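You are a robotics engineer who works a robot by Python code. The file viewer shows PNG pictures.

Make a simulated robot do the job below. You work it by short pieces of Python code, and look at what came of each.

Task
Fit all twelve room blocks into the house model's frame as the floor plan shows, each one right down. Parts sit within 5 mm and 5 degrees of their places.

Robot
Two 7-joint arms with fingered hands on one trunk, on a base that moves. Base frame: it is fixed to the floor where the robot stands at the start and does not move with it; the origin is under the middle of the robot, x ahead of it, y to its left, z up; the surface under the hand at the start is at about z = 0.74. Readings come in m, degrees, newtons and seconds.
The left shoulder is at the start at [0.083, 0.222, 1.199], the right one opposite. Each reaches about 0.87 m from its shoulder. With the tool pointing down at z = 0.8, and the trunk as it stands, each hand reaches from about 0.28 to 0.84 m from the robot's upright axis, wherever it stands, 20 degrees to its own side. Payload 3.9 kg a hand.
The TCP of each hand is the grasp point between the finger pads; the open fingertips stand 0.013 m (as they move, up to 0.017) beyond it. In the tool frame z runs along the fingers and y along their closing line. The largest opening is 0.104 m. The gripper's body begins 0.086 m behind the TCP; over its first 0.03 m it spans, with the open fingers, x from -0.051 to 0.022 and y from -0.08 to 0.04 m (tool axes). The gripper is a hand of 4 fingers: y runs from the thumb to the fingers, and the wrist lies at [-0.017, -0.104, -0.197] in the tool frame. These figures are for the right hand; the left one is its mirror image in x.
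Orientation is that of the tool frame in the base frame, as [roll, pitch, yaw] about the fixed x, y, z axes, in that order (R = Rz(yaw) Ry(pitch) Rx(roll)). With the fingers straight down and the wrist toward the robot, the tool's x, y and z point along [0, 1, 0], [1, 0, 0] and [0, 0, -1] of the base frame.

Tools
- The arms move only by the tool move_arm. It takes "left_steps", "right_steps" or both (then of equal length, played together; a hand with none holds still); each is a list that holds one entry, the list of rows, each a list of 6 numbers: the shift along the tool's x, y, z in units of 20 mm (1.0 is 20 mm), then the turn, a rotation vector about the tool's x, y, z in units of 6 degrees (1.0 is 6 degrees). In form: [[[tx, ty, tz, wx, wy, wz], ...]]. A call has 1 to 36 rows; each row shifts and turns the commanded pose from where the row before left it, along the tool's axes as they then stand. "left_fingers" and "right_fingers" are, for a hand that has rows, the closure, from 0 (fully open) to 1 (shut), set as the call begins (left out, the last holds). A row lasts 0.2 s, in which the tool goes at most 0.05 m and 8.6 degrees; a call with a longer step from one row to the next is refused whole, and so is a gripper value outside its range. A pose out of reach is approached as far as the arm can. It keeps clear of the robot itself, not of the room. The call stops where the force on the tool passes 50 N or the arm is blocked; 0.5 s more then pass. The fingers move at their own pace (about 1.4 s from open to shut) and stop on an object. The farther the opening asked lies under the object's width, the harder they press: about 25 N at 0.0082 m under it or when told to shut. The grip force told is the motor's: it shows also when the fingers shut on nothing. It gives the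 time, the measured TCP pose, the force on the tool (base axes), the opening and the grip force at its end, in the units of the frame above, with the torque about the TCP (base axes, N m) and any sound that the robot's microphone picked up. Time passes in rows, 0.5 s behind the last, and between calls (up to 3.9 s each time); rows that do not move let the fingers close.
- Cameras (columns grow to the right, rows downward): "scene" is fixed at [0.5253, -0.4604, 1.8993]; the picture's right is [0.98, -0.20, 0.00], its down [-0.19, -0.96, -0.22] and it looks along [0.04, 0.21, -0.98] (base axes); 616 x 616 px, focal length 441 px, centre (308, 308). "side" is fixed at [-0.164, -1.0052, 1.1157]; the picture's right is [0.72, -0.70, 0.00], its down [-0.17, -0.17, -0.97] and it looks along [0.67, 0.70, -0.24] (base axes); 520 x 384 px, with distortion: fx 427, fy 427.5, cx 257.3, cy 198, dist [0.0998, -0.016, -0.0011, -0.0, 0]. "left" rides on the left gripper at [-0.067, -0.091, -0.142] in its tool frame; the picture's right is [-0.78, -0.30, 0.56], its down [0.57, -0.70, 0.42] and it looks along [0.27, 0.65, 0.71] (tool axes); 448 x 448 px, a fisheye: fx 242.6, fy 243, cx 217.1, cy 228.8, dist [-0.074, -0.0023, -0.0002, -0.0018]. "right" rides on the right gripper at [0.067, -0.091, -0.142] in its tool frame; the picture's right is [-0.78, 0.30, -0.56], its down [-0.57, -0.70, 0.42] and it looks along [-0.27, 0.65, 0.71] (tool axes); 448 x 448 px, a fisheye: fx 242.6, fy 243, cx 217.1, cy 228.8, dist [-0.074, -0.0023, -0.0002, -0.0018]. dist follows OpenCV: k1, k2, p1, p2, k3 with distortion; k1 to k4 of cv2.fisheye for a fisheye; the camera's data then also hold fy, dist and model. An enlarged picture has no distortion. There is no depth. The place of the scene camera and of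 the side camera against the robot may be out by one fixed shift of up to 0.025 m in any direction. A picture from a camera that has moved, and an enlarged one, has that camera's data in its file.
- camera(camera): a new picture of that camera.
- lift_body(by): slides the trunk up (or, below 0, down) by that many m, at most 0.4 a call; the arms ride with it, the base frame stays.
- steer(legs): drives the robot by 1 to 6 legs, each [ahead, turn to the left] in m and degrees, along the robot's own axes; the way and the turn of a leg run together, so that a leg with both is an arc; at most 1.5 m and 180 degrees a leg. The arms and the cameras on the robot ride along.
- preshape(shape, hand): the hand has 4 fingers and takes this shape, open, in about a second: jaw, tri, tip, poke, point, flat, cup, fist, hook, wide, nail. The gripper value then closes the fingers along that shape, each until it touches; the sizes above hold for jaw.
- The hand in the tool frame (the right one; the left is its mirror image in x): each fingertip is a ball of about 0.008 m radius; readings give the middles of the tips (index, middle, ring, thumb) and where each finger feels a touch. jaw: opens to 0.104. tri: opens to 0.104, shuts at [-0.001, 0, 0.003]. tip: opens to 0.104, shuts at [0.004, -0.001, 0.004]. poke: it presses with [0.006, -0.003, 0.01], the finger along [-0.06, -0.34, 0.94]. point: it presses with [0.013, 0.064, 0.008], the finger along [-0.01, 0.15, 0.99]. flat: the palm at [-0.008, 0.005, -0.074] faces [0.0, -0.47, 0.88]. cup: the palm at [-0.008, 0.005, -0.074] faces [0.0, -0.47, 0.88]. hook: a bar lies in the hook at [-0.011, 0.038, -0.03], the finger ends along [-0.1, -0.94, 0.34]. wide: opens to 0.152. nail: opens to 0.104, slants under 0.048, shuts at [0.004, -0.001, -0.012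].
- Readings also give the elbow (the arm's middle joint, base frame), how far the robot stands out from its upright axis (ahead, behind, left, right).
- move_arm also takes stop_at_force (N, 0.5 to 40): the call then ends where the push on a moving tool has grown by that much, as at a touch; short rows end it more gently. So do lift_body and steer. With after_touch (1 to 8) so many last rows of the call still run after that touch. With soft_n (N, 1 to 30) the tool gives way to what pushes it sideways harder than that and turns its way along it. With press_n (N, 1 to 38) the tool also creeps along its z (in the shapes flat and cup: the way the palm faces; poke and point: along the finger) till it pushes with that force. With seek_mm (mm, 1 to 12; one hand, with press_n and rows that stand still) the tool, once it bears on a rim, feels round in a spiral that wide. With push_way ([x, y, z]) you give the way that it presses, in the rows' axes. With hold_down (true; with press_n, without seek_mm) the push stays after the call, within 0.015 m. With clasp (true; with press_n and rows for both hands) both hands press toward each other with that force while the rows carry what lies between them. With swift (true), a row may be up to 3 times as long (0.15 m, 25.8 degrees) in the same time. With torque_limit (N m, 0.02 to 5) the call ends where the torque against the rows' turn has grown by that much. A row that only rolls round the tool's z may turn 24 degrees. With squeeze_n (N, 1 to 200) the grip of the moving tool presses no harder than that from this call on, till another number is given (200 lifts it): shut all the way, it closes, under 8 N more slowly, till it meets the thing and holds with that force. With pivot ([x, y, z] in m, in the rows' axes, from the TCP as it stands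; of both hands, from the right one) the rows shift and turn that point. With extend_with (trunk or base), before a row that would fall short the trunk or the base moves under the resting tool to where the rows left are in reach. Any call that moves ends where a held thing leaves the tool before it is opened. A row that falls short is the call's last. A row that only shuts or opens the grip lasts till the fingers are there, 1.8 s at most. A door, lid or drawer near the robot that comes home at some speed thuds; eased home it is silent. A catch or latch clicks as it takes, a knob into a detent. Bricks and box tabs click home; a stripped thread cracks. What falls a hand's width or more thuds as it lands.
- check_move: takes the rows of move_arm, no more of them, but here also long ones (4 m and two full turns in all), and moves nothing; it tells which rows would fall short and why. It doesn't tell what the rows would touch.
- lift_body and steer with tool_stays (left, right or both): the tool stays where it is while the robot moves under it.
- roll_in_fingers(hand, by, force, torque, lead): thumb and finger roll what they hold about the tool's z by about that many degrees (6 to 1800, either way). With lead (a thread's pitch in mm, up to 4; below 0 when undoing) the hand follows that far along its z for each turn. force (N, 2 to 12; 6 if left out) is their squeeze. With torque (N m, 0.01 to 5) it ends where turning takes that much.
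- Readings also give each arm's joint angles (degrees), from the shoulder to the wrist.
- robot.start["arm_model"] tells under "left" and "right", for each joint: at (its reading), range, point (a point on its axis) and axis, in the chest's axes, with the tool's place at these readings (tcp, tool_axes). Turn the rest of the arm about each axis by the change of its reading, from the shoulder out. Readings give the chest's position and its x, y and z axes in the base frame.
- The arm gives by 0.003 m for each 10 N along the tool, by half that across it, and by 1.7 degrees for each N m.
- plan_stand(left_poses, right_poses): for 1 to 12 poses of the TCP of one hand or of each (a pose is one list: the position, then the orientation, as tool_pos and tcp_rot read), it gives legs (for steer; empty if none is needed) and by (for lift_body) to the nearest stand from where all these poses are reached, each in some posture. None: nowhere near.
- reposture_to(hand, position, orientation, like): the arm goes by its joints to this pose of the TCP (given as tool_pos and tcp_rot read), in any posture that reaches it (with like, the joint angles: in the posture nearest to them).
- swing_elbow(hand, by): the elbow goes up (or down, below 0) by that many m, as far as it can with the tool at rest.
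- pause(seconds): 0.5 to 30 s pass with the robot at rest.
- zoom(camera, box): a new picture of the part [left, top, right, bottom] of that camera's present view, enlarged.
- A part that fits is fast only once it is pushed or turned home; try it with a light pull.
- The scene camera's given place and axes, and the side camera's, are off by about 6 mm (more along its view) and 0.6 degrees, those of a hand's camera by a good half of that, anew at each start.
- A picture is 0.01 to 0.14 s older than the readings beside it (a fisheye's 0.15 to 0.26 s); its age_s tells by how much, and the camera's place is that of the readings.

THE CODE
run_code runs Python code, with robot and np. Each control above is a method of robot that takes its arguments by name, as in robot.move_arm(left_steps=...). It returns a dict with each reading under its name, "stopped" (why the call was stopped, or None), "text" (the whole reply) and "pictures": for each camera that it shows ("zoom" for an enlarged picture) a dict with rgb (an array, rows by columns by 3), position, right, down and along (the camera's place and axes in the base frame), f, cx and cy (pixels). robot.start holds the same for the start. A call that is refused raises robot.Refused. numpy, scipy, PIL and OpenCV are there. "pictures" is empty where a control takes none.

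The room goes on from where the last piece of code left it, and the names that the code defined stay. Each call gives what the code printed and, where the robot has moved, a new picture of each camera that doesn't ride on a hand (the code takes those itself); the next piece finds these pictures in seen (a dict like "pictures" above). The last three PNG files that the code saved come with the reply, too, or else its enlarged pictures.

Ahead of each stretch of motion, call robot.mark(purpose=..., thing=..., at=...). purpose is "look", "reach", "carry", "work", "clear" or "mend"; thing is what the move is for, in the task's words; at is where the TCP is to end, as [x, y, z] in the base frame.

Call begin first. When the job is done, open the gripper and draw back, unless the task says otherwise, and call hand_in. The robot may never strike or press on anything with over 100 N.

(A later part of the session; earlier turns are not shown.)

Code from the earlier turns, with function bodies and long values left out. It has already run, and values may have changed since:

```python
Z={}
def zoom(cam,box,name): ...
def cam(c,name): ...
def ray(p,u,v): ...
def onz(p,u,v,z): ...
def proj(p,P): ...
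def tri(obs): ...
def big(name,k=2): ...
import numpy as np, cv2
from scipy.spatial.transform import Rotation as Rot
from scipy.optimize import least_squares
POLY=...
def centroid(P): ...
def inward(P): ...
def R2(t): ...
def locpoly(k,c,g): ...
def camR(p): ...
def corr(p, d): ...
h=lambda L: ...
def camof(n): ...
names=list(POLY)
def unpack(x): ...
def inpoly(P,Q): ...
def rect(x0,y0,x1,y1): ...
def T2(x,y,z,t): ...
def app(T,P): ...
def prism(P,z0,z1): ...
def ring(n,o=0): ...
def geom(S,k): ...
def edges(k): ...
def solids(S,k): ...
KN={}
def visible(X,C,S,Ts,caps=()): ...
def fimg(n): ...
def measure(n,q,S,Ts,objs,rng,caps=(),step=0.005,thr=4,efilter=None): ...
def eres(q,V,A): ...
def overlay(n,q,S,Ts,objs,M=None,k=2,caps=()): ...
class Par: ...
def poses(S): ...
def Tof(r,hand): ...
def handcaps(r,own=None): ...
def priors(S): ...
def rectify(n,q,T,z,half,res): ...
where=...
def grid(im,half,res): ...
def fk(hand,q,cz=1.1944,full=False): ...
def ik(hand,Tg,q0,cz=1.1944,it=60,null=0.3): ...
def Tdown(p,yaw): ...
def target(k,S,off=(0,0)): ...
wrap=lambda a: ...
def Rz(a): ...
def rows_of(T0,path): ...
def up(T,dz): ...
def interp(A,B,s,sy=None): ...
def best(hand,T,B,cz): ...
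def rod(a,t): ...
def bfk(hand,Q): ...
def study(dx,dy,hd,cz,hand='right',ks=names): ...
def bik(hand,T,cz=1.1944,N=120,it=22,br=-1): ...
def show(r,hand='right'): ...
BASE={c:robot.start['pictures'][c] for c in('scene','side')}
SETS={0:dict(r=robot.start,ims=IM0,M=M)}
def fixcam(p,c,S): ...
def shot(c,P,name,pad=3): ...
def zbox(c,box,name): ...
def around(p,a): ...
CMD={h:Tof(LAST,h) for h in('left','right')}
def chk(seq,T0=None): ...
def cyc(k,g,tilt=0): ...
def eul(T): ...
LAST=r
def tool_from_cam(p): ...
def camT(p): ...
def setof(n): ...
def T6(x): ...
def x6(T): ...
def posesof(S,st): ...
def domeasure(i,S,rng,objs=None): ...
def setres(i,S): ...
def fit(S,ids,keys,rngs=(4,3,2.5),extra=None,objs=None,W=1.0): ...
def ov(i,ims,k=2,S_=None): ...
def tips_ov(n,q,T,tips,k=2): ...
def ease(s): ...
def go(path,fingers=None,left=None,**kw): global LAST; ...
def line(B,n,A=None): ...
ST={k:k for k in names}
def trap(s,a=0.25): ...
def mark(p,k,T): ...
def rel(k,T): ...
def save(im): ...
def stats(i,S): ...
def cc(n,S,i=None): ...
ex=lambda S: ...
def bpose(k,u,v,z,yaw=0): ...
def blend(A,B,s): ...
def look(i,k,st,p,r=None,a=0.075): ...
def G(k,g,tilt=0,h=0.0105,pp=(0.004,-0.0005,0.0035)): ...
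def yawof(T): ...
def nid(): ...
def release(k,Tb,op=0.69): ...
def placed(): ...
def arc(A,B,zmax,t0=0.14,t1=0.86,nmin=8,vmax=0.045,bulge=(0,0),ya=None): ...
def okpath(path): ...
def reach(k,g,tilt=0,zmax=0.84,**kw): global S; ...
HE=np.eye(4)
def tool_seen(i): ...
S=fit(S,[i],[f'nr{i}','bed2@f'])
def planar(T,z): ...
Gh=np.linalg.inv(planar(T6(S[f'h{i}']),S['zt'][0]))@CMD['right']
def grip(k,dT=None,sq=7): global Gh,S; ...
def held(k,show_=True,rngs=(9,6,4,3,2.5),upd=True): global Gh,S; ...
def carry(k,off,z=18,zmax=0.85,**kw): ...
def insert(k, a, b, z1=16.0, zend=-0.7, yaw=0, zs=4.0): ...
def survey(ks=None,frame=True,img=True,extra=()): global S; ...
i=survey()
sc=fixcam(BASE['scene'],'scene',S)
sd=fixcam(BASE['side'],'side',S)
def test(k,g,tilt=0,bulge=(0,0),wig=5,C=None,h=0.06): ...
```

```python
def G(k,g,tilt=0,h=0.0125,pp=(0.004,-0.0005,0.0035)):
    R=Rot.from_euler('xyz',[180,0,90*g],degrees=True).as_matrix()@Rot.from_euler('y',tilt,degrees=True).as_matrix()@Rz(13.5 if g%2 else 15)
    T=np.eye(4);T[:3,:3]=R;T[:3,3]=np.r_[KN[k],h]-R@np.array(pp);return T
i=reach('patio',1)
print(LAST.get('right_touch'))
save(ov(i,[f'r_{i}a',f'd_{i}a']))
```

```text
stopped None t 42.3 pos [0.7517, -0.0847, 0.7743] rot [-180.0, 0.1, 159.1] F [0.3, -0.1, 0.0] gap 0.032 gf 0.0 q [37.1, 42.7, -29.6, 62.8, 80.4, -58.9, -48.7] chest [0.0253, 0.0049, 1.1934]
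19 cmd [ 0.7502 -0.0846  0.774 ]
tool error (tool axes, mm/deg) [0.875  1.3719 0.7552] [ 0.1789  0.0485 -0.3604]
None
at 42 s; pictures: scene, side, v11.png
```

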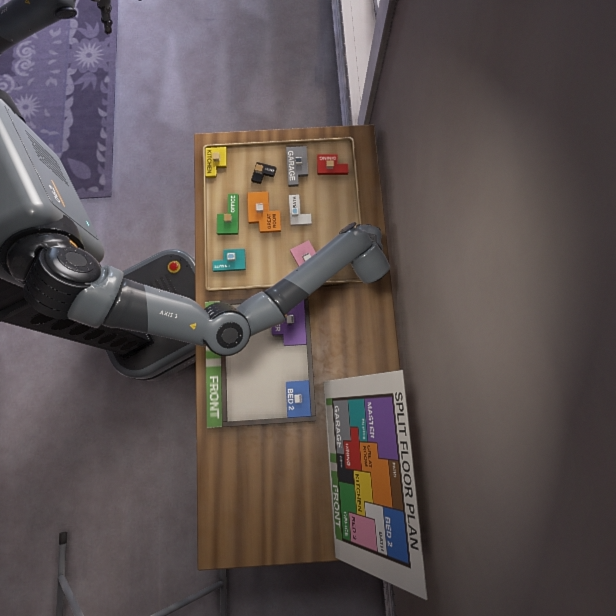

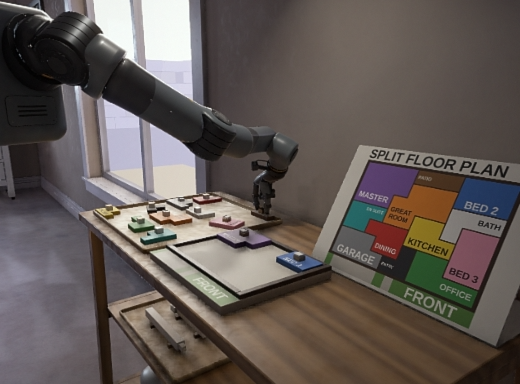

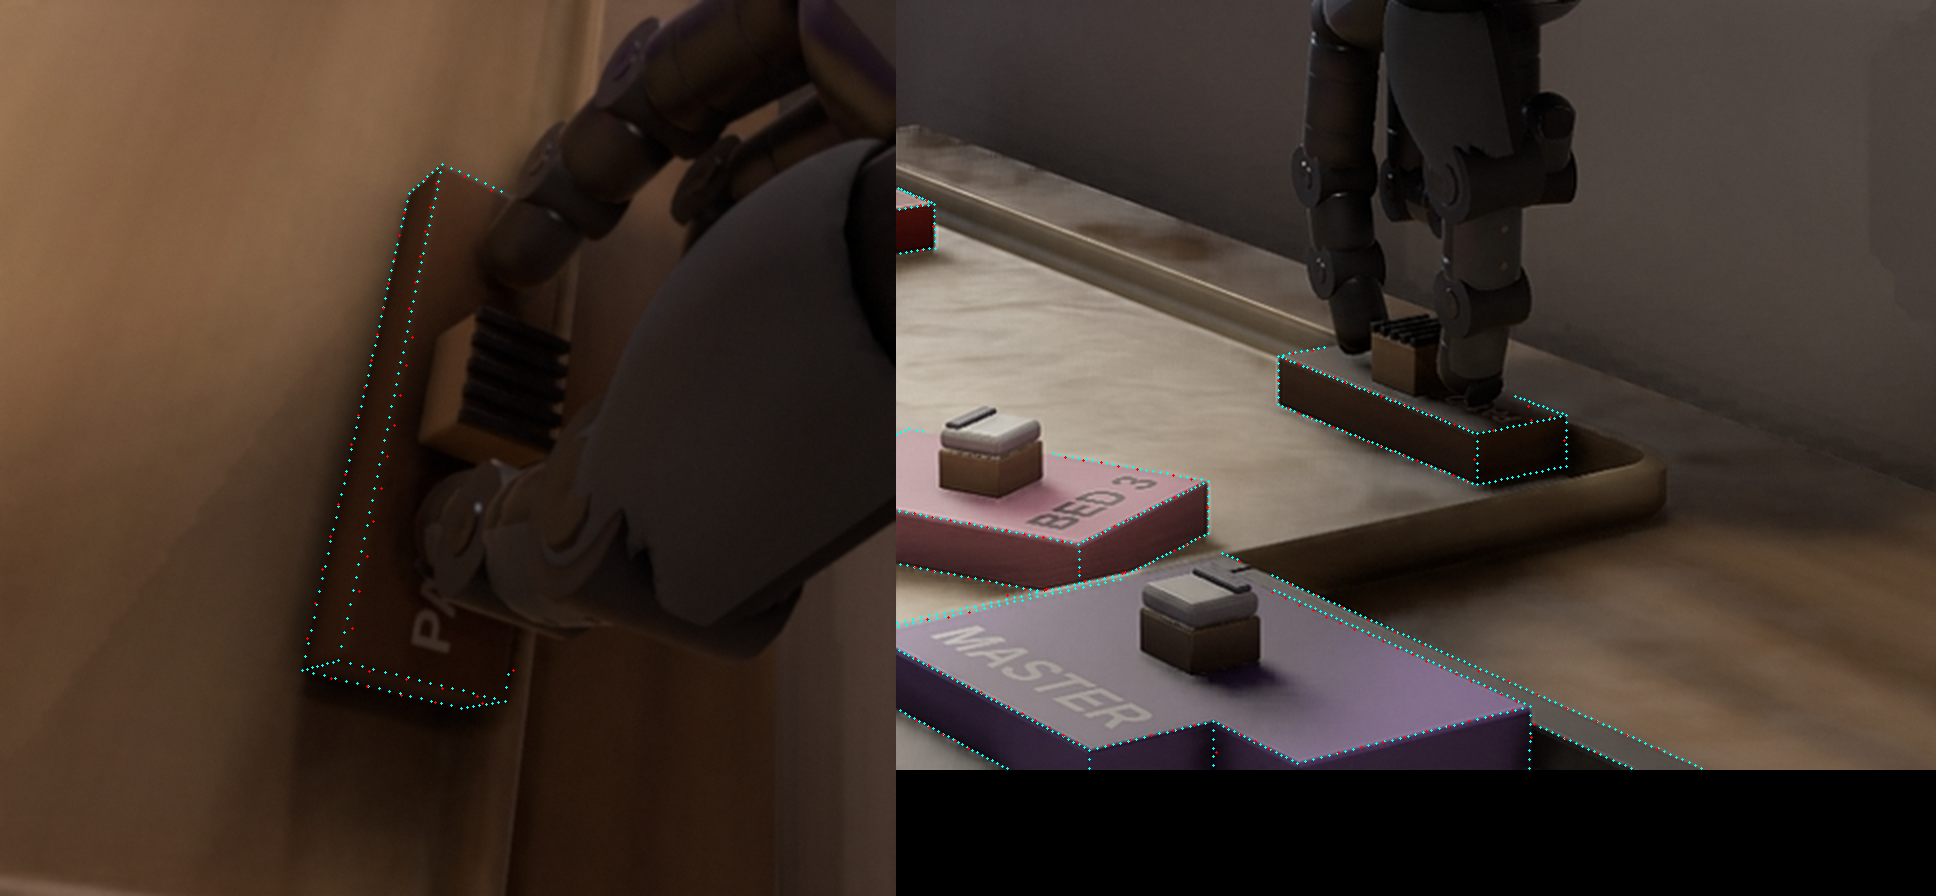

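```python
grip('patio',sq=6)
i=carry('patio',(0,-1),z=19,t0=0.12,t1=0.88)
```

```text
stopped None t 43.8 pos [0.7517, -0.0849, 0.774] rot [-180.0, 0.0, 159.1] F [-0.8, 0.1, -0.3] gap 0.0152 gf 5.9 q [37.1, 42.6, -29.6, 62.7, 80.4, -58.9, -48.8] chest [0.0252, 0.0049, 1.1934]
[[0.0078, 0.0075, 0.0041], None, None, [0.0014, -0.0112, 0.0032]] [-0.02, -0.05, 0.02]
moved by grip [-1.038  -0.3441] 1.470784740505945
stopped None t 51.0 pos [0.5351, -0.3529, 0.8079] rot [179.7, -0.1, -22.3] F [-0.4, -0.2, -0.4] gap 0.0152 gf 6.4 q [-0.7, 68.3, -22.8, 110.7, 46.9, -112.2, 157.4] chest [0.0246, 0.0039, 1.1942]
33
expected [ 0. -1. 19.  0.  0. -0.] 
measured [ 0.21  0.66 19.62  0.32  0.19 -0.93] cam [ 1.4  2.1 -1.3 -0.2  0.8 -1.7]
{'s_19a': (5, 1.01), 'd_19a': (49, 0.29), 'r_19a': (37, 0.16), 'r_19c': (1, 0.02), 'r_19d': (5, 0.15), 'r_19e': (20, 0.3)}
at 51 s; pictures: scene, side, v12.png
```

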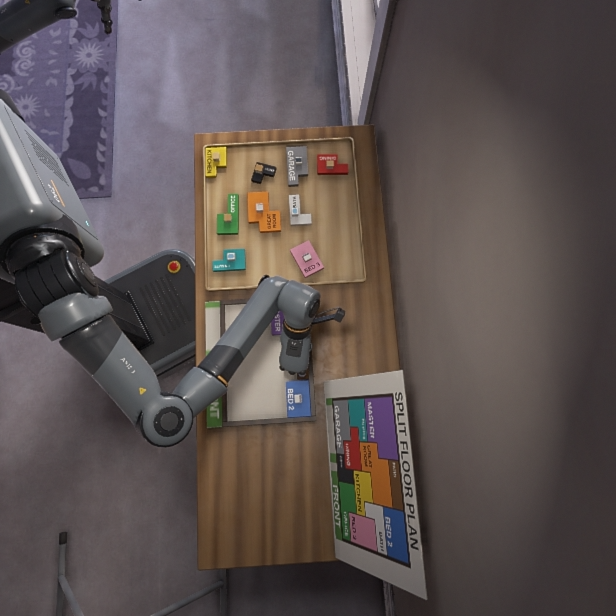

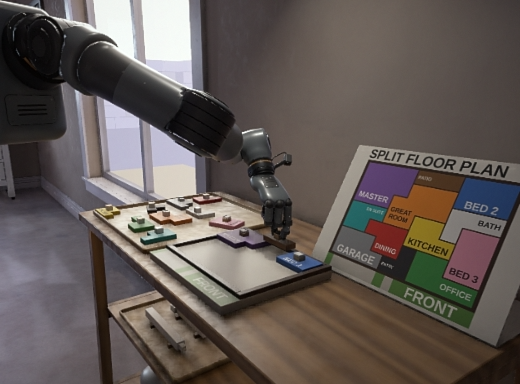

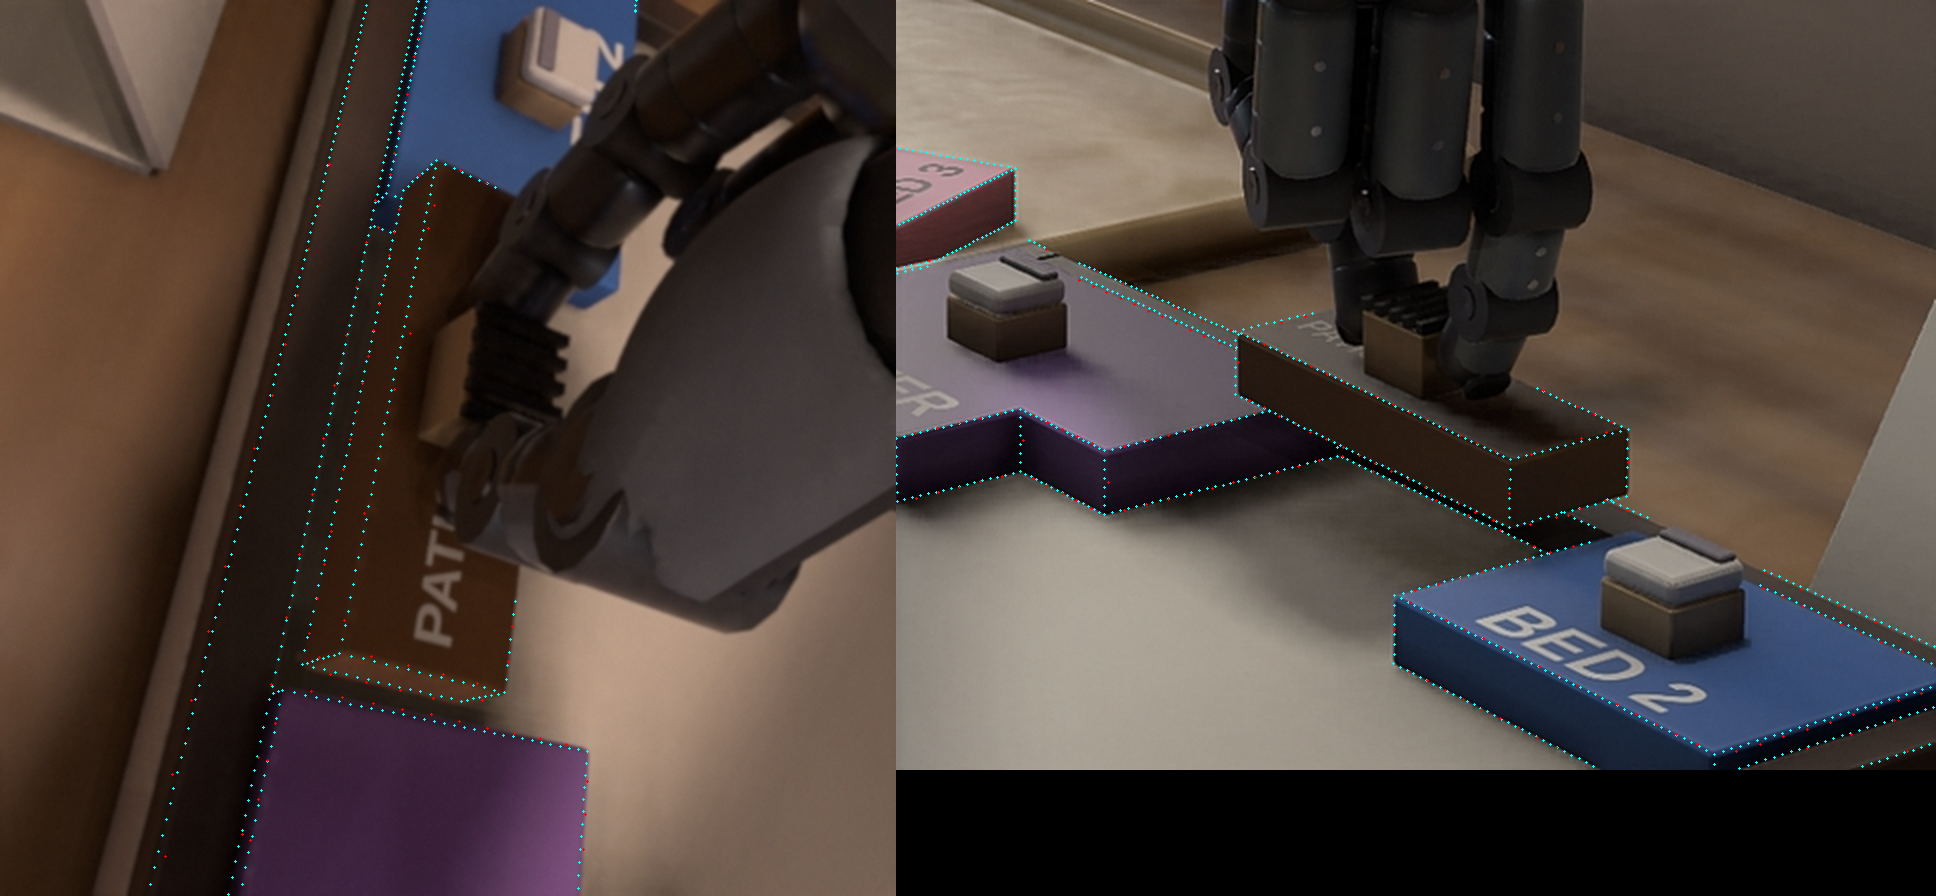

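```python
def insert(k,a,b,z1=17.5,zend=-0.7,yaw=0,zs=4.0):
    a=np.array(a,float);b=np.array(b,float)
    P1=bpose(k,*a,z1,yaw)@Gh
    L=[(0,z1-1.5),(0,z1-5),(0,8),(0.0,zs),(0.5,2),(1,0.8),(1,0),(1,zend)] if np.linalg.norm(a-b)>0.5 else [(0,z1-1.5),(0,z1-5),(0,8),(0,4),(0.5,1),(1,zend)]
    path=[blend(CMD['right'],P1,0.6),P1]+[bpose(k,*(a+(b-a)*s),z,yaw)@Gh for s,z in L]
    assert okpath(path)
    r=go(path,stop_at_force=4)
    return held(k,rngs=(5,3,2.5))
i=insert('patio',(-0.15,-1.0),(-0.15,1.1))
```

```text
stopped None t 53.2 pos [0.5345, -0.3531, 0.7882] rot [179.7, 0.4, -21.8] F [0.8, 0.1, 0.6] gap 0.0152 gf 6.1 q [0.3, 66.7, -25.3, 108.1, 45.0, -110.4, 156.6] chest [0.0244, 0.0039, 1.1942]
expected [-0.15  1.1  -0.7   0.    0.   -0.  ] 
measured [-0.84  0.62 -0.16 -2.88  0.08  0.46] cam [ 0.3  1.5  0.3 -1.8 -0.8 -1.6]
{'s_20a': (3, 1.13), 'd_20a': (39, 0.25), 'r_20a': (25, 0.18), 'r_20d': (1, 0.09), 'r_20e': (14, 0.13)}
at 53 s; pictures: scene, side, v13.png
```

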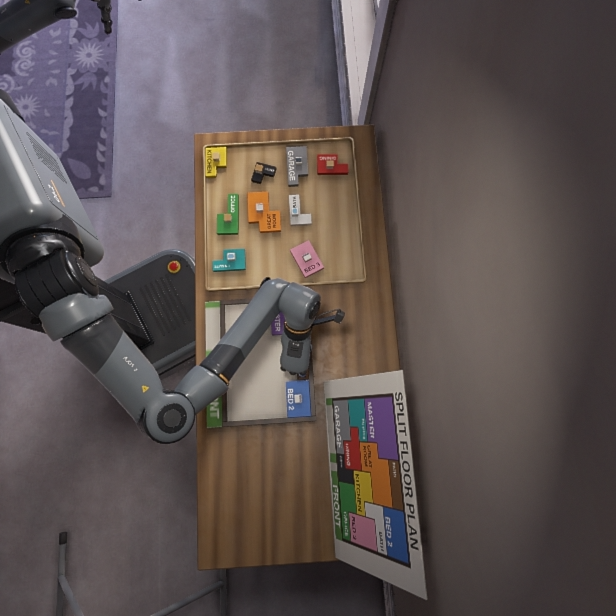

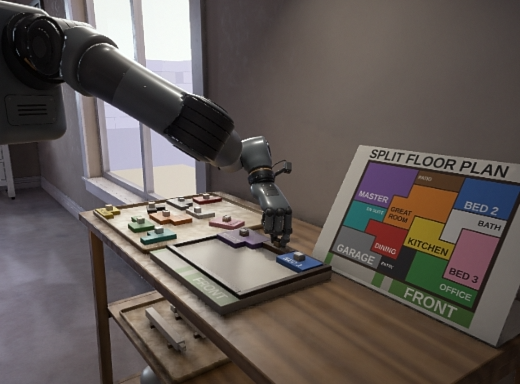

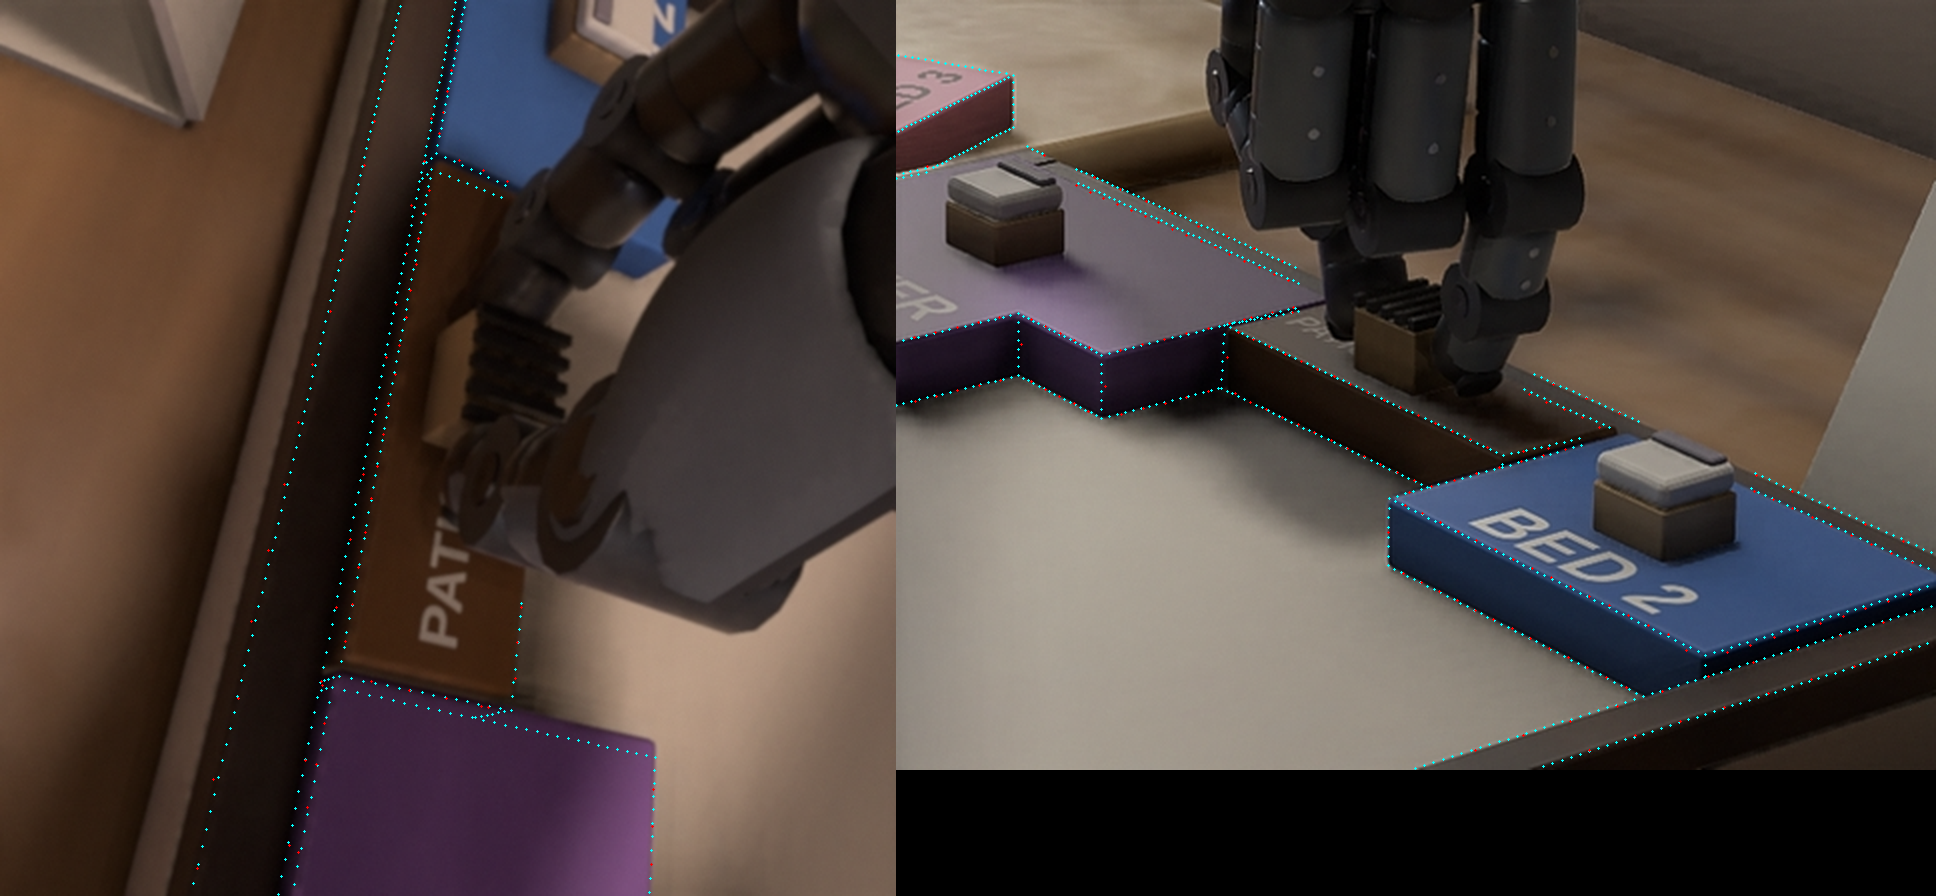

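```python
RES=0.00025
def rectl(n,q,T,x0,y0,nx,ny):
    U,V=np.meshgrid(x0+RES*np.arange(nx),y0+RES*np.arange(ny));X=app(T,np.stack([U,V,0*U],-1).reshape(-1,3))
    uv=proj(q,X).reshape(ny,nx,2).astype(np.float32)-0.5
    bad=((X-q['position'])@q['along']<0.02).reshape(ny,nx);uv[bad]=-10
    g=cv2.cvtColor(Z[n]['rgb'],cv2.COLOR_RGB2GRAY).astype(np.float32)
    H,W=g.shape;ok=(uv[...,0]>1)&(uv[...,0]<W-2)&(uv[...,1]>1)&(uv[...,1]<H-2)
    return cv2.remap(g,uv[...,0],uv[...,1],cv2.INTER_CUBIC),ok
TPL={};HP=16
Ts1=posesof(S,SETS[1]['st'])
where2=dict(where,kitchen='s_1a',garage='s_1b',entry='s_1a',frame='s_1c')
for k,n in where2.items():
    if k=='frame': P=rect(-0.162,-0.157,0.162,-0.119)
    else: P=locpoly(k,0.03,0.0015)
    lo=P.min(0)-0.008;hi=P.max(0)+0.008;nx,ny=((hi-lo)/RES).astype(int)
    q=cc(n,S);g,ok=rectl(n,q,Ts1[k],lo[0],lo[1],nx,ny)
    U,V=np.meshgrid(lo[0]+RES*np.arange(nx),lo[1]+RES*np.arange(ny));m=inpoly(P,np.stack([U,V],-1))&ok
    idx=np.argwhere(m[::4,::4])*4;X=app(Ts1[k],np.c_[U[idx[:,0],idx[:,1]],V[idx[:,0],idx[:,1]],np.full(len(idx),0.0003)])
    vis=visible(X,q['position'],S,{k:Ts1[k]},handcaps(SETS[1]['r']) if k=='frame' else ());m2=np.ones_like(m[::4,::4]);m2[idx[~vis,0]//4,idx[~vis,1]//4]=False
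    m&=np.kron(m2,np.ones((4,4)))[:ny,:nx]>0
    m=cv2.erode(m.astype(np.uint8),np.ones((2*HP-3,2*HP-3),np.uint8))
    ev=cv2.cornerMinEigenVal(cv2.GaussianBlur(g,(0,0),1.5),2*HP-7,3)*m;pts=[];mx=ev.max()
    while len(pts)<40:
        j=np.unravel_index(ev.argmax(),ev.shape)
        if ev[j]<max(mx*0.15,8): break
        pts.append(j);ev[max(0,j[0]-18):j[0]+19,max(0,j[1]-18):j[1]+19]=0
    TPL[k]=dict(g=g,lo=lo,pts=np.array(pts));print(k,len(pts),round(float(mx)),end='; ')
def textmatch(n,q,S,Ts,objs,caps,rng):
    D={};R=int(rng/RES)
    for k in objs:
        t=TPL[k];pts=t['pts']
        if not len(pts): continue
        Xl=np.c_[t['lo'][0]+RES*pts[:,1],t['lo'][1]+RES*pts[:,0],np.zeros(len(pts))];X=app(Ts[k],Xl+[0,0,0.0003])
        uv=proj(q,X);H,W=Z[n]['rgb'].shape[:2];d=q['position']-X;d/=np.linalg.norm(d,axis=1)[:,None]
        ok=(uv[:,0]>8)&(uv[:,0]<W-8)&(uv[:,1]>8)&(uv[:,1]<H-8)&(d@q['along']<0)&(d[:,2]>0.42)
        if not ok.any(): continue
        ok[ok]=visible(X[ok],q['position'],S,Ts,[(c,r*0.7) for c,r in caps])
        if not ok.any(): continue
        g,vm=rectl(n,q,Ts[k],t['lo'][0],t['lo'][1],t['g'].shape[1],t['g'].shape[0]);out=[]
        for a in np.where(ok)[0]:
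            y,x=pts[a]
            if y-HP-R<0 or x-HP-R<0 or not vm[y-HP:y+HP+1,x-HP:x+HP+1].all(): continue
            c=cv2.matchTemplate(g[y-HP-R:y+HP+R+1,x-HP-R:x+HP+R+1],t['g'][y-HP:y+HP+1,x-HP:x+HP+1],cv2.TM_CCOEFF_NORMED)
            by,bx=np.unravel_index(c.argmax(),c.shape)
            if c[by,bx]<0.85 or by in(0,c.shape[0]-1) or bx in(0,c.shape[1]-1): continue
            f=lambda a,b,c:0.5*(a-c)/min(a-2*b+c,-1e-9)
            dx=bx-R+f(*c[by,bx-1:bx+2]);dy=by-R+f(*c[by-1:by+2,bx])
            out.append(np.r_[Xl[a],proj(q,app(Ts[k],Xl[a]+[dx*RES,dy*RES,0]))])
        if out: D[k]=np.array(out)
    return D
_domeasure=domeasure if '_domeasure' not in globals() else _domeasure
_setres=setres if '_setres' not in globals() else _setres
def domeasure(i,S,rng,objs=None):
    s=SETS[i];Ts=posesof(S,s['st'])
    if rng>0: _domeasure(i,S,rng,objs)
    else: s['M']={n:{} for n in s['ims']}
    s['P']={n:textmatch(n,cc(n,S,i),S,Ts,objs or list(Ts),handcaps(s['r'],camof(n)),0.0035 if rng<=0 else 0.0015) for n in s['ims'] if camof(n)!='side'}
    if rng<0:  # labels, plus the side camera's edges
        for n in s['ims']:
            if camof(n)=='side': s['M'][n]=measure(n,cc(n,S,i),S,Ts,objs or list(Ts),-rng,handcaps(s['r'],'side'))
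def setres(i,S):
    s=SETS[i];Ts=posesof(S,s['st']);r=[np.zeros(0)]
    for n,D in s.get('P',{}).items():
        if not D: continue
        X=np.vstack([app(Ts[k],A[:,:3]) for k,A in D.items()]);uv=np.vstack([A[:,3:] for A in D.values()])
        r.append((proj(cc(n,S,i),X)-uv).ravel())
    r=np.concatenate(r);r=2.5*np.sign(r)*0.8*np.sqrt(np.log1p((r/0.8)**2))
    return np.r_[_setres(i,S),r]
def tstats(i):
    s=SETS[i];Ts=posesof(S,s['st'])
    print({n:{k:(len(A),np.median(proj(cc(n,S,i),app(Ts[k],A[:,:3]))-A[:,3:],0).round(1).tolist()) for k,A in D.items()} for n,D in s['P'].items() if D})
print()
for j,k in[(6,'bed2'),(7,'bed2'),(14,'master'),(15,'master'),(19,'patio'),(20,'patio')]:
    b=rel(k,T6(S[f'h{j}']));S[f'nr{j}']=np.zeros(6)
    if j==20: S['h20']=x6(bpose('patio',-0.15,1.1,0))
    S=fit(S,[j],[f'nr{j}',f'h{j}'],rngs=(-4,-3,1.6,1.6),objs=['frame']+[n for n in names if SETS[j]['st'][n]!=n])
    print(k,b,'->',rel(k,T6(S[f'h{j}'])),(S[f'nr{j}']*1000).round(1));tstats(j)
save(ov(20,['r_20a','d_20a']))
```

```text
master 32 254; patio 9 424; bed2 17 416; great 35 355; bath 13 740; bed3 21 368; kitchen 29 584; ensuite 15 433; dining 15 380; garage 37 207; entry 9 1082; office 22 417; frame 34 160; 
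bed2 [-1.34  0.6  14.92 -0.15 -1.71 -4.23] -> [-1.13  0.54 15.06 -0.27 -1.58 -4.45] [ 0.2  1.  -0.7  4.7 -2.2  3.7]
{'s_6a': {'bed2': (2, [-0.6, -0.8])}, 'r_6a': {'bed2': (17, [-0.1, 0.2])}, 'r_6b': {'frame': (33, [0.0, -0.0]), 'bed2': (13, [-0.1, -0.0])}, 's_6b': {'frame': (19, [0.0, 0.1]), 'bed2': (1, [-0.5, -0.7])}, 's_6c': {'bed2': (1, [-0.4, -0.7])}}
bed2 [ 1.67  0.62 -0.2  -0.61  0.27  0.07] -> [ 1.01  0.98 -0.54 -1.12  0.02  0.03] [-0.   1.5  1.4  0.5 -0.8 -1.1]
{'s_7a': {'bed2': (2, [-0.6, -0.6])}, 'r_7a': {'bed2': (17, [-0.1, 0.1])}, 'r_7e': {'bed2': (1, [-0.1, 0.0])}}
master [ 1.14  1.61 18.01 -0.13 -1.97  0.73] -> [ 1.21  1.49 18.09 -0.18 -1.87  0.92] [-0.6  0.5  1.6  4.7  0.   1.1]
{'r_14a': {'master': (15, [-0.1, 0.1])}, 'r_14d': {'master': (7, [-0.1, -0.0])}}
master [-0.66  0.76 -0.05 -0.46 -0.25 -0.05] -> [ 0.9  -0.51  0.71 -0.61 -0.18  0.09] [-0.8  0.5  0.7 -1.7 -0.9 -0.4]
{'r_15a': {'master': (14, [-0.1, 0.1])}, 'r_15d': {'master': (7, [-0.1, -0.1])}}
patio [ 0.21  0.66 19.62  0.32  0.19 -0.93] -> [-0.45  0.81 19.54  0.43  0.19 -0.91] [ 1.2  2.5 -1.4  0.4  1.3  1.3]
{'s_19a': {'bed2': (17, [-0.6, -0.7])}, 'r_19a': {'patio': (6, [-0.1, 0.0])}, 'r_19e': {'master': (15, [-0.1, -0.0]), 'patio': (6, [0.0, -0.0])}}
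patio [-0.84  0.62 -0.16 -2.88  0.08  0.46] -> [ 2.75  0.5   0.14 -1.97 -0.01  0.53] [ 0.5  0.4  0.7 -0.2 -0.5 -1.2]
{'s_20a': {'bed2': (17, [-0.6, -0.6])}, 'r_20a': {'patio': (6, [-0.1, 0.0])}, 'r_20e': {'patio': (6, [-0.0, 0.0])}}
at 53 s; pictures: v14.png
```

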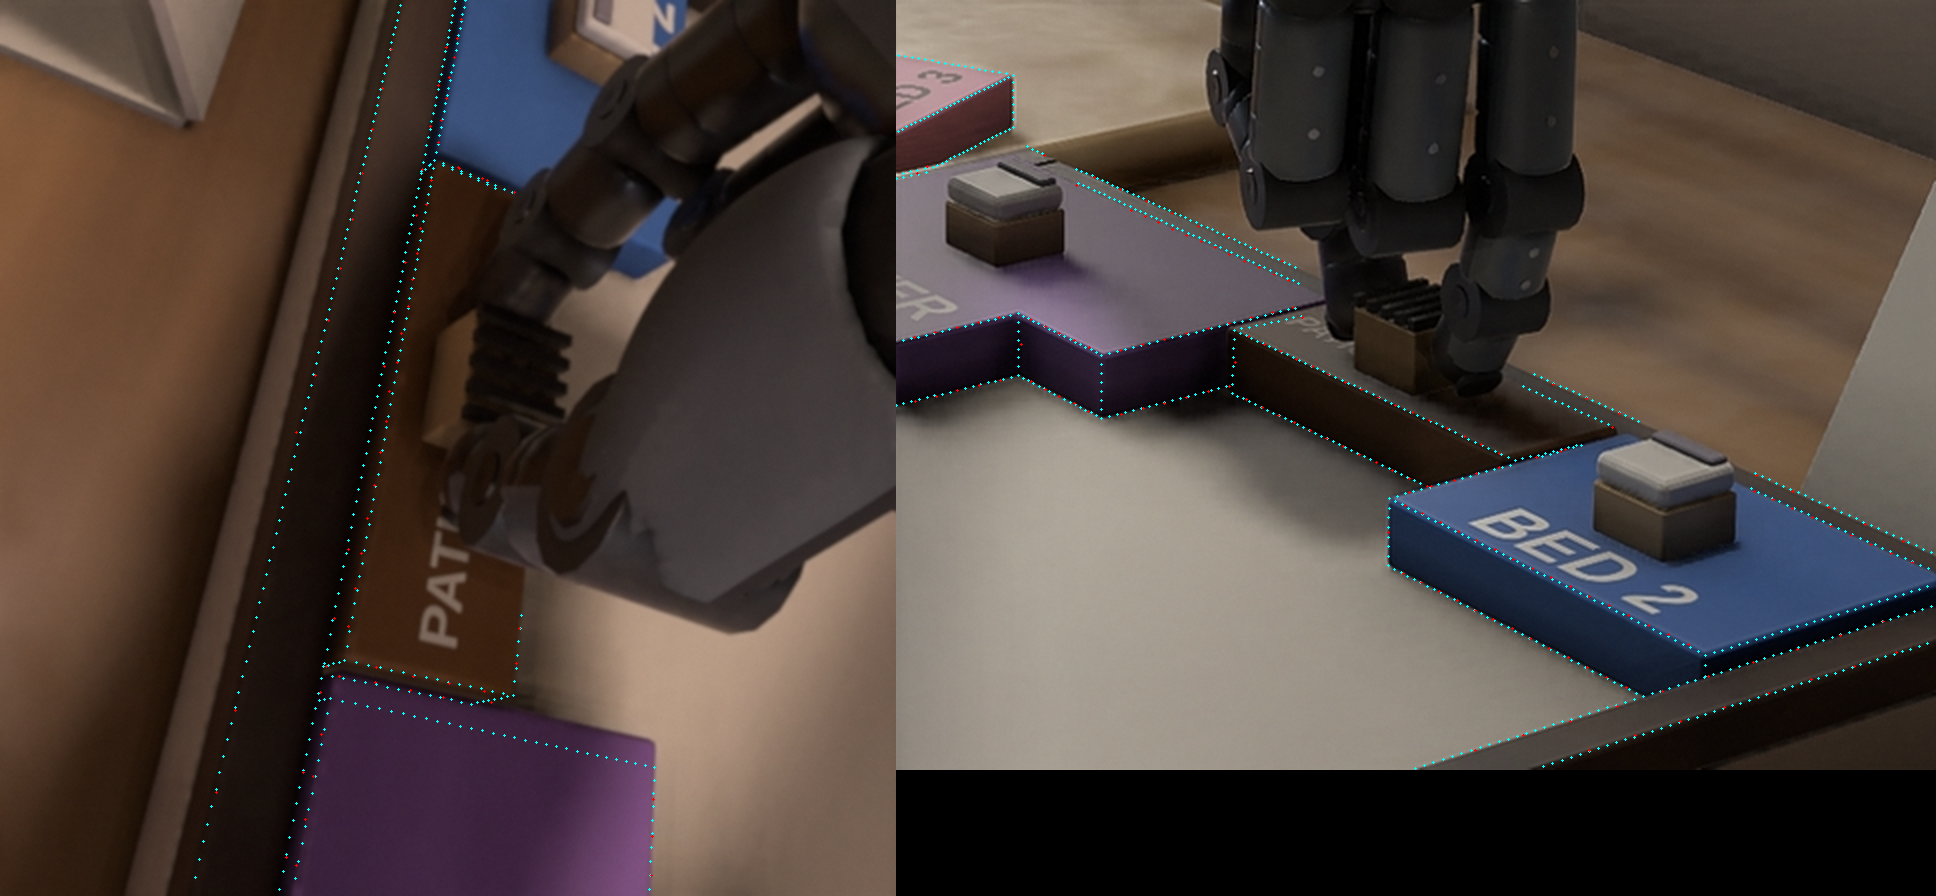

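```python
_textmatch=textmatch if '_textmatch' not in globals() else _textmatch
def textmatch(n,q,S,Ts,objs,caps,rng):
    D=_textmatch(n,q,S,Ts,objs,caps,0.006 if rng>0.003 else rng);O={}
    for k,A in D.items():
        d=proj(q,app(Ts[k],A[:,:3]))-A[:,3:];sc=Z[n]['f']/np.linalg.norm(Ts[k][:3,3]-q['position'])*0.0017
        cnt=(np.linalg.norm(d[:,None]-d[None],axis=2)<sc);j=cnt.sum(1).argmax()
        keep=np.linalg.norm(d-np.median(d[cnt[j]],0),axis=1)<sc*1.3
        if keep.sum()>=2: O[k]=A[keep]
    return O
def rimg(i): return [n for n in SETS[i]['ims'] if n[0]=='r'][0]
def setcam(i,Ttool):
    # replace the noisy reported camera place by the one that goes with this tool pose
    Tn=Ttool@HE;T0=camT(fixcam(Z[rimg(i)],'right',S));d=np.linalg.inv(T0)@Tn
    SETS[i]['n0']=np.r_[d[:3,3],Rot.from_matrix(d[:3,:3]).as_rotvec()];S[f'nr{i}']=SETS[i]['n0'].copy()
def fit(S,ids,keys,rngs=(4,3,2.5),extra=None,objs=None,W=1.0):
    for rng in rngs:
        for i in ids: domeasure(i,S,rng,objs)
        par=Par(S,keys)
        def res(x):
            S=par.get(x);r=[setres(i,S)*W for i in ids]+[priors(S)]
            r+=[(S[k]-SETS[int(k[2:])].get('n0',0)*(k[1]=='r'))/np.r_[[0.0012]*3,[np.radians(0.15)]*3] for k in keys if k[:2] in('nr','nl')]
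            if extra: r.append(extra(S))
            return np.concatenate(r)
        sol=least_squares(res,par.x0,x_scale=0.001,max_nfev=12);S=par.get(sol.x)
    fit.sol=sol;fit.par=par
    return S
for j,k in[(14,'master'),(15,'master'),(19,'patio'),(20,'patio')]:
    b=rel(k,T6(S[f'h{j}']));S[f'nr{j}']=np.zeros(6)
    if j==20: S['h20']=x6(bpose('patio',-0.15,1.1,0));setcam(20,CMD['right'])
    if j==15: S['h15']=x6(bpose('master',-1.2,1.2,0));S['nr15']=S['nr14'].copy()
    S=fit(S,[j],[f'nr{j}',f'h{j}'],rngs=(-3,-3,2.5,1.6))
    print(k,b,'->',rel(k,T6(S[f'h{j}'])),(S[f'nr{j}']*1000).round(1));tstats(j)
    print('   tool seen - reading',(tool_seen(j)[:3,3]-Tof(SETS[j]['r'],'right')[:3,3])*1000)
print((tool_seen(20)[:3,3]-CMD['right'][:3,3])*1000)
save(ov(20,['r_20a','d_20a']));save(ov(20,['r_20d','r_20e']))
```

```text
master [ 1.21  1.49 18.09 -0.18 -1.87  0.92] -> [ 1.11  1.52 18.05 -0.18 -1.89  0.91] [-0.6  1.   1.7  7.   0.5  2.8]
{'r_14a': {'master': (15, [-0.1, 0.1])}, 'r_14d': {'master': (7, [-0.1, -0.0])}}
   tool seen - reading [-0.5821  0.6297 -1.1885]
master [ 0.9  -0.51  0.71 -0.61 -0.18  0.09] -> [ 0.73 -0.51  0.7  -0.62 -0.16  0.12] [-0.8  0.6  0.8 -1.9  0.1 -0.9]
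{'r_15a': {'master': (14, [-0.1, 0.1])}, 'r_15d': {'master': (8, [-0.1, -0.0])}}
   tool seen - reading [-2.097  -1.2374 -0.2321]
patio [-0.45  0.81 19.54  0.43  0.19 -0.91] -> [-0.76  0.69 19.61  0.43  0.24 -0.87] [ 1.7  3.6 -1.5  4.1 -0.8  2.2]
{'s_19a': {'bed2': (17, [-0.6, -0.7])}, 'r_19a': {'patio': (6, [-0.0, 0.0])}, 'r_19e': {'master': (15, [-0.1, -0.1]), 'patio': (6, [0.0, -0.0])}}
   tool seen - reading [0.4219 1.3543 0.4528]
patio [ 2.75  0.5   0.14 -1.97 -0.01  0.53] -> [-0.43  0.53  0.22 -1.46 -0.05  0.66] [ 1.   3.1 -1.8  1.3 -3.7  0.9]
{'s_20a': {'bed2': (17, [-0.6, -0.6])}, 'r_20a': {'patio': (6, [-0.1, -0.0])}, 'r_20e': {'patio': (6, [-0.0, -0.0])}}
   tool seen - reading [1.1441 1.0107 0.326 ]
[1.0083 0.1384 0.659 ]
at 53 s; pictures: v15.png, v16.png
```

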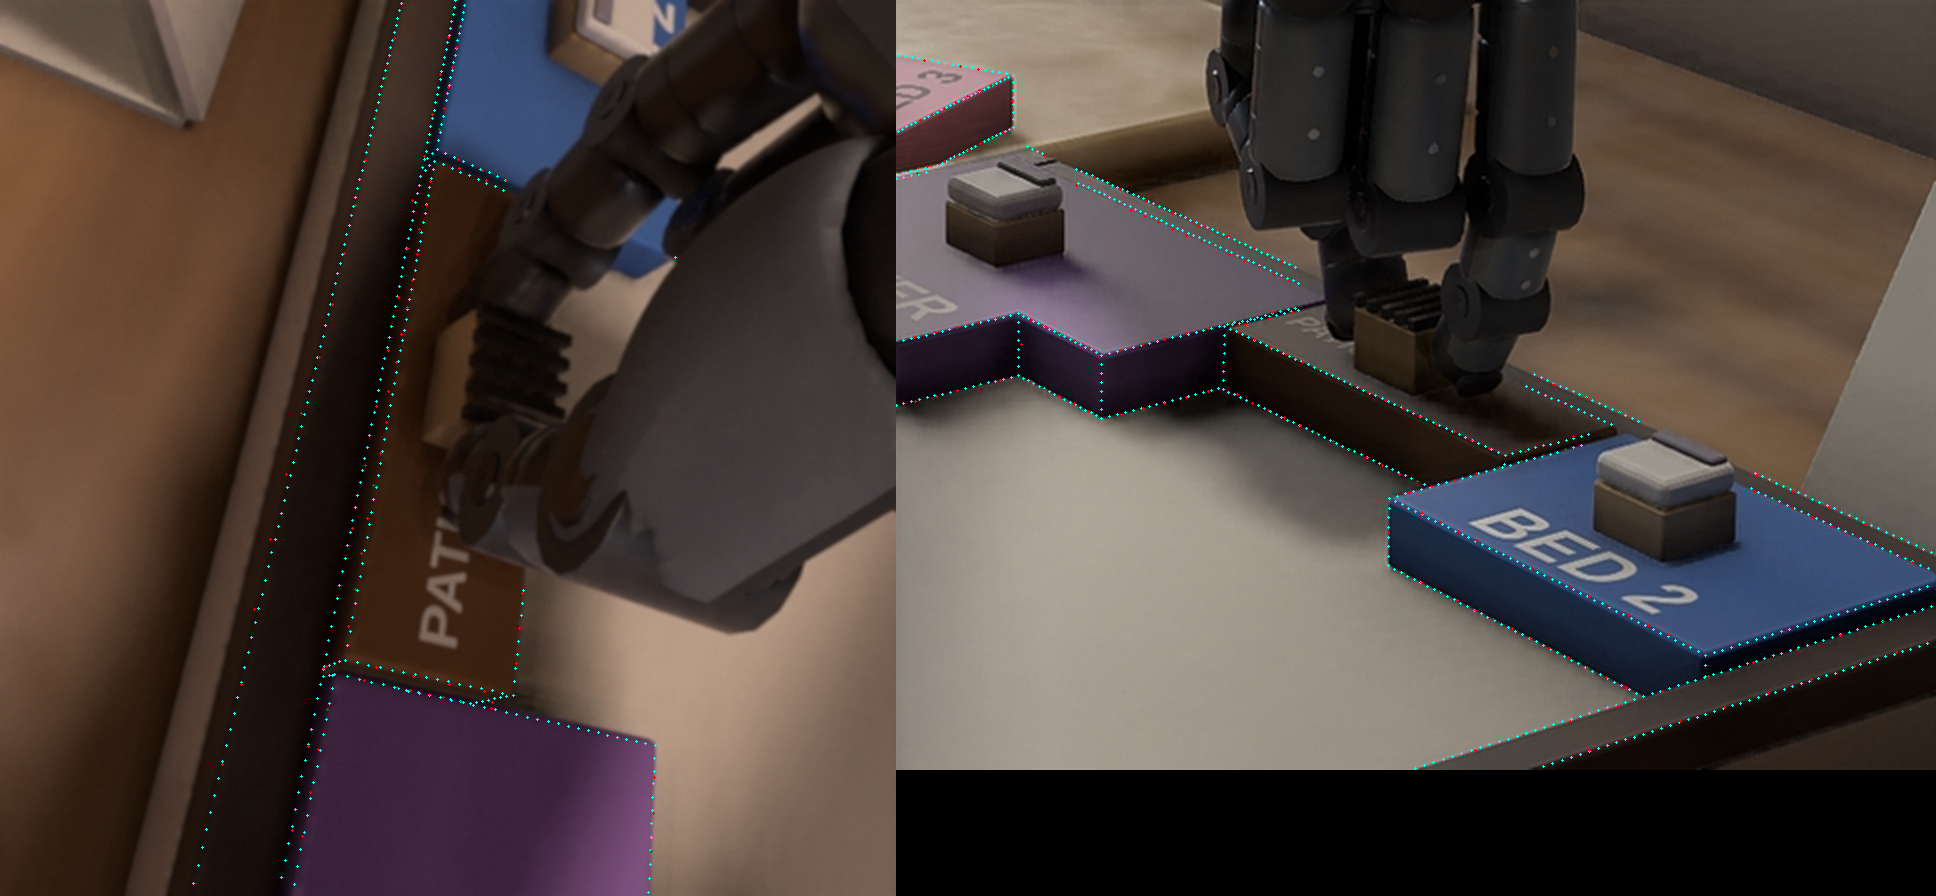

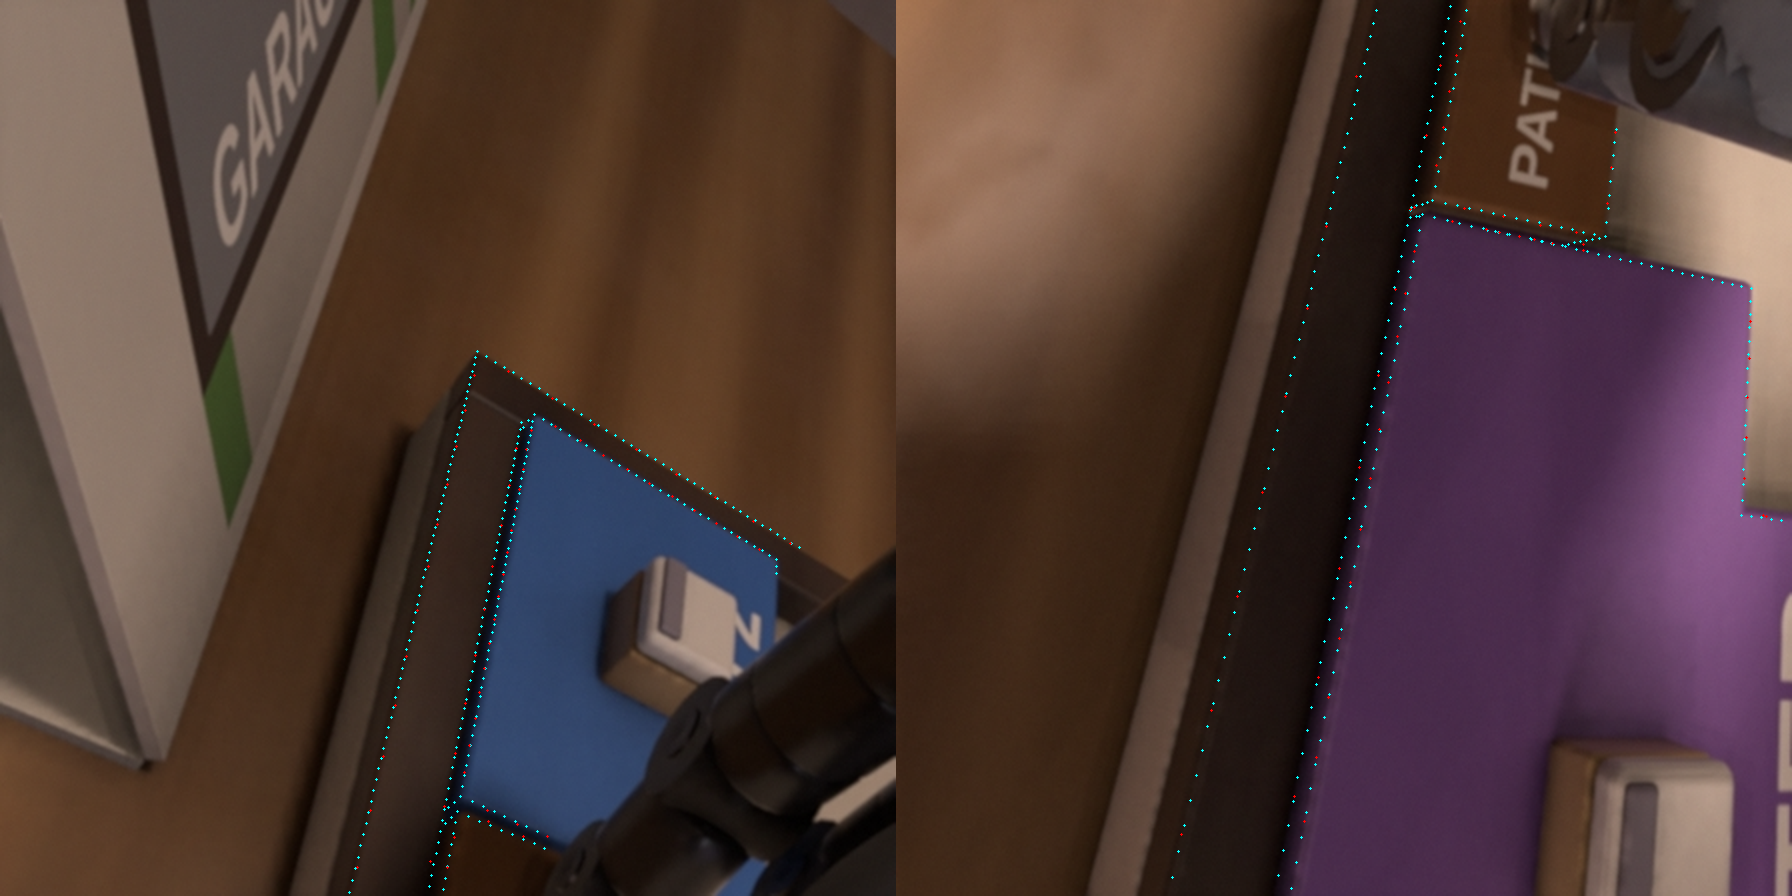

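```python
release('patio',T6(S['h20']))
def maketpl(k,n,T,caps=()):
    if k=='frame': P=rect(-0.162,-0.157,0.162,-0.119)
    else: P=locpoly(k,0.03,0.0015)
    lo=P.min(0)-0.012;hi=P.max(0)+0.012;nx,ny=((hi-lo)/RES).astype(int)
    q=cc(n,S);g,ok=rectl(n,q,T,lo[0],lo[1],nx,ny)
    U,V=np.meshgrid(lo[0]+RES*np.arange(nx),lo[1]+RES*np.arange(ny));m=inpoly(P,np.stack([U,V],-1))&ok
    idx=np.argwhere(m[::4,::4])*4;X=app(T,np.c_[U[idx[:,0],idx[:,1]],V[idx[:,0],idx[:,1]],np.full(len(idx),0.0003)])
    vis=visible(X,q['position'],S,{k:T},caps);m2=np.ones_like(m[::4,::4]);m2[idx[~vis,0]//4,idx[~vis,1]//4]=False
    m&=np.kron(m2,np.ones((4,4)))[:ny,:nx]>0
    m=cv2.erode(m.astype(np.uint8),np.ones((2*HP-3,2*HP-3),np.uint8))
    ev=cv2.cornerMinEigenVal(cv2.GaussianBlur(g,(0,0),1.5),2*HP-7,3)*m;pts=[];mx=ev.max()
    while len(pts)<40:
        j=np.unravel_index(ev.argmax(),ev.shape)
        if ev[j]<max(mx*0.15,8): break
        pts.append(j);ev[max(0,j[0]-18):j[0]+19,max(0,j[1]-18):j[1]+19]=0
    TPL[k]=dict(g=g,lo=lo,pts=np.array(pts))
Ts1=posesof(S,SETS[1]['st'])
for k in names:
    n=where2[k];q=cc(n,S);A=measure(n,q,S,Ts1,[k],2.5,step=0.003)[k];top=A[(A[:,0]<len(POLY[k]))&(A[:,1]<len(POLY[k]))]
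    f=lambda x:eres(q,app(Ts1[k]@T2(x[0],x[1],0,x[2]),geom(S,k)),top)
    x=least_squares(f,np.zeros(3),loss='cauchy',f_scale=0.7,x_scale=0.001).x
    print(k,(x[:2]*1000).round(2),np.degrees(x[2]).round(2),end='; ')
    maketpl(k,n,Ts1[k]@T2(x[0],x[1],0,x[2]))
print()
i=survey();tstats(i)
save(ov(i,[f's_{i}d'],k=2))
```

```text
stopped None t 55.3 pos [0.5349, -0.352, 0.8193] rot [179.8, 0.3, -21.8] F [0.4, 0.0, -0.2] gap 0.032 gf 0.0 q [-0.7, 69.5, -22.0, 111.8, 48.2, -112.8, 156.9] chest [0.0242, 0.0034, 1.1966]
master [-0.18 -0.01] 0.08; patio [-0.06 -0.03] 0.12; bed2 [ 0.06 -0.13] 0.0; great [-0.07 -0.1 ] 0.01; bath [-0.07 -0.04] -0.01; bed3 [ 0.12 -0.15] 0.04; kitchen [-0.01  0.1 ] 0.06; ensuite [-0.05  0.11] -0.06; dining [-0.06  0.33] -0.07; garage [-0.05 -0.01] 0.04; entry [-0.14  0.13] -0.24; office [-0.19 -0.05] -0.07; 
frame change mm/deg [ 0.0112 -0.0006 -0.0004] -0.001
   master [-1.34  1.24 -0.06]
   patio [-0.54  1.26  0.32]
   bed2 [1.3  1.   0.05]
{'s_21a': {'bed2': (3, [-0.0, 0.1])}, 's_21b': {'bed2': (3, [-0.1, 0.1])}, 's_21c': {'bed2': (17, [-0.0, -0.1]), 'frame': (9, [0.1, 0.0])}, 's_21d': {'bed2': (17, [-0.0, -0.1])}}
at 55 s; pictures: scene, side, v17.png
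```

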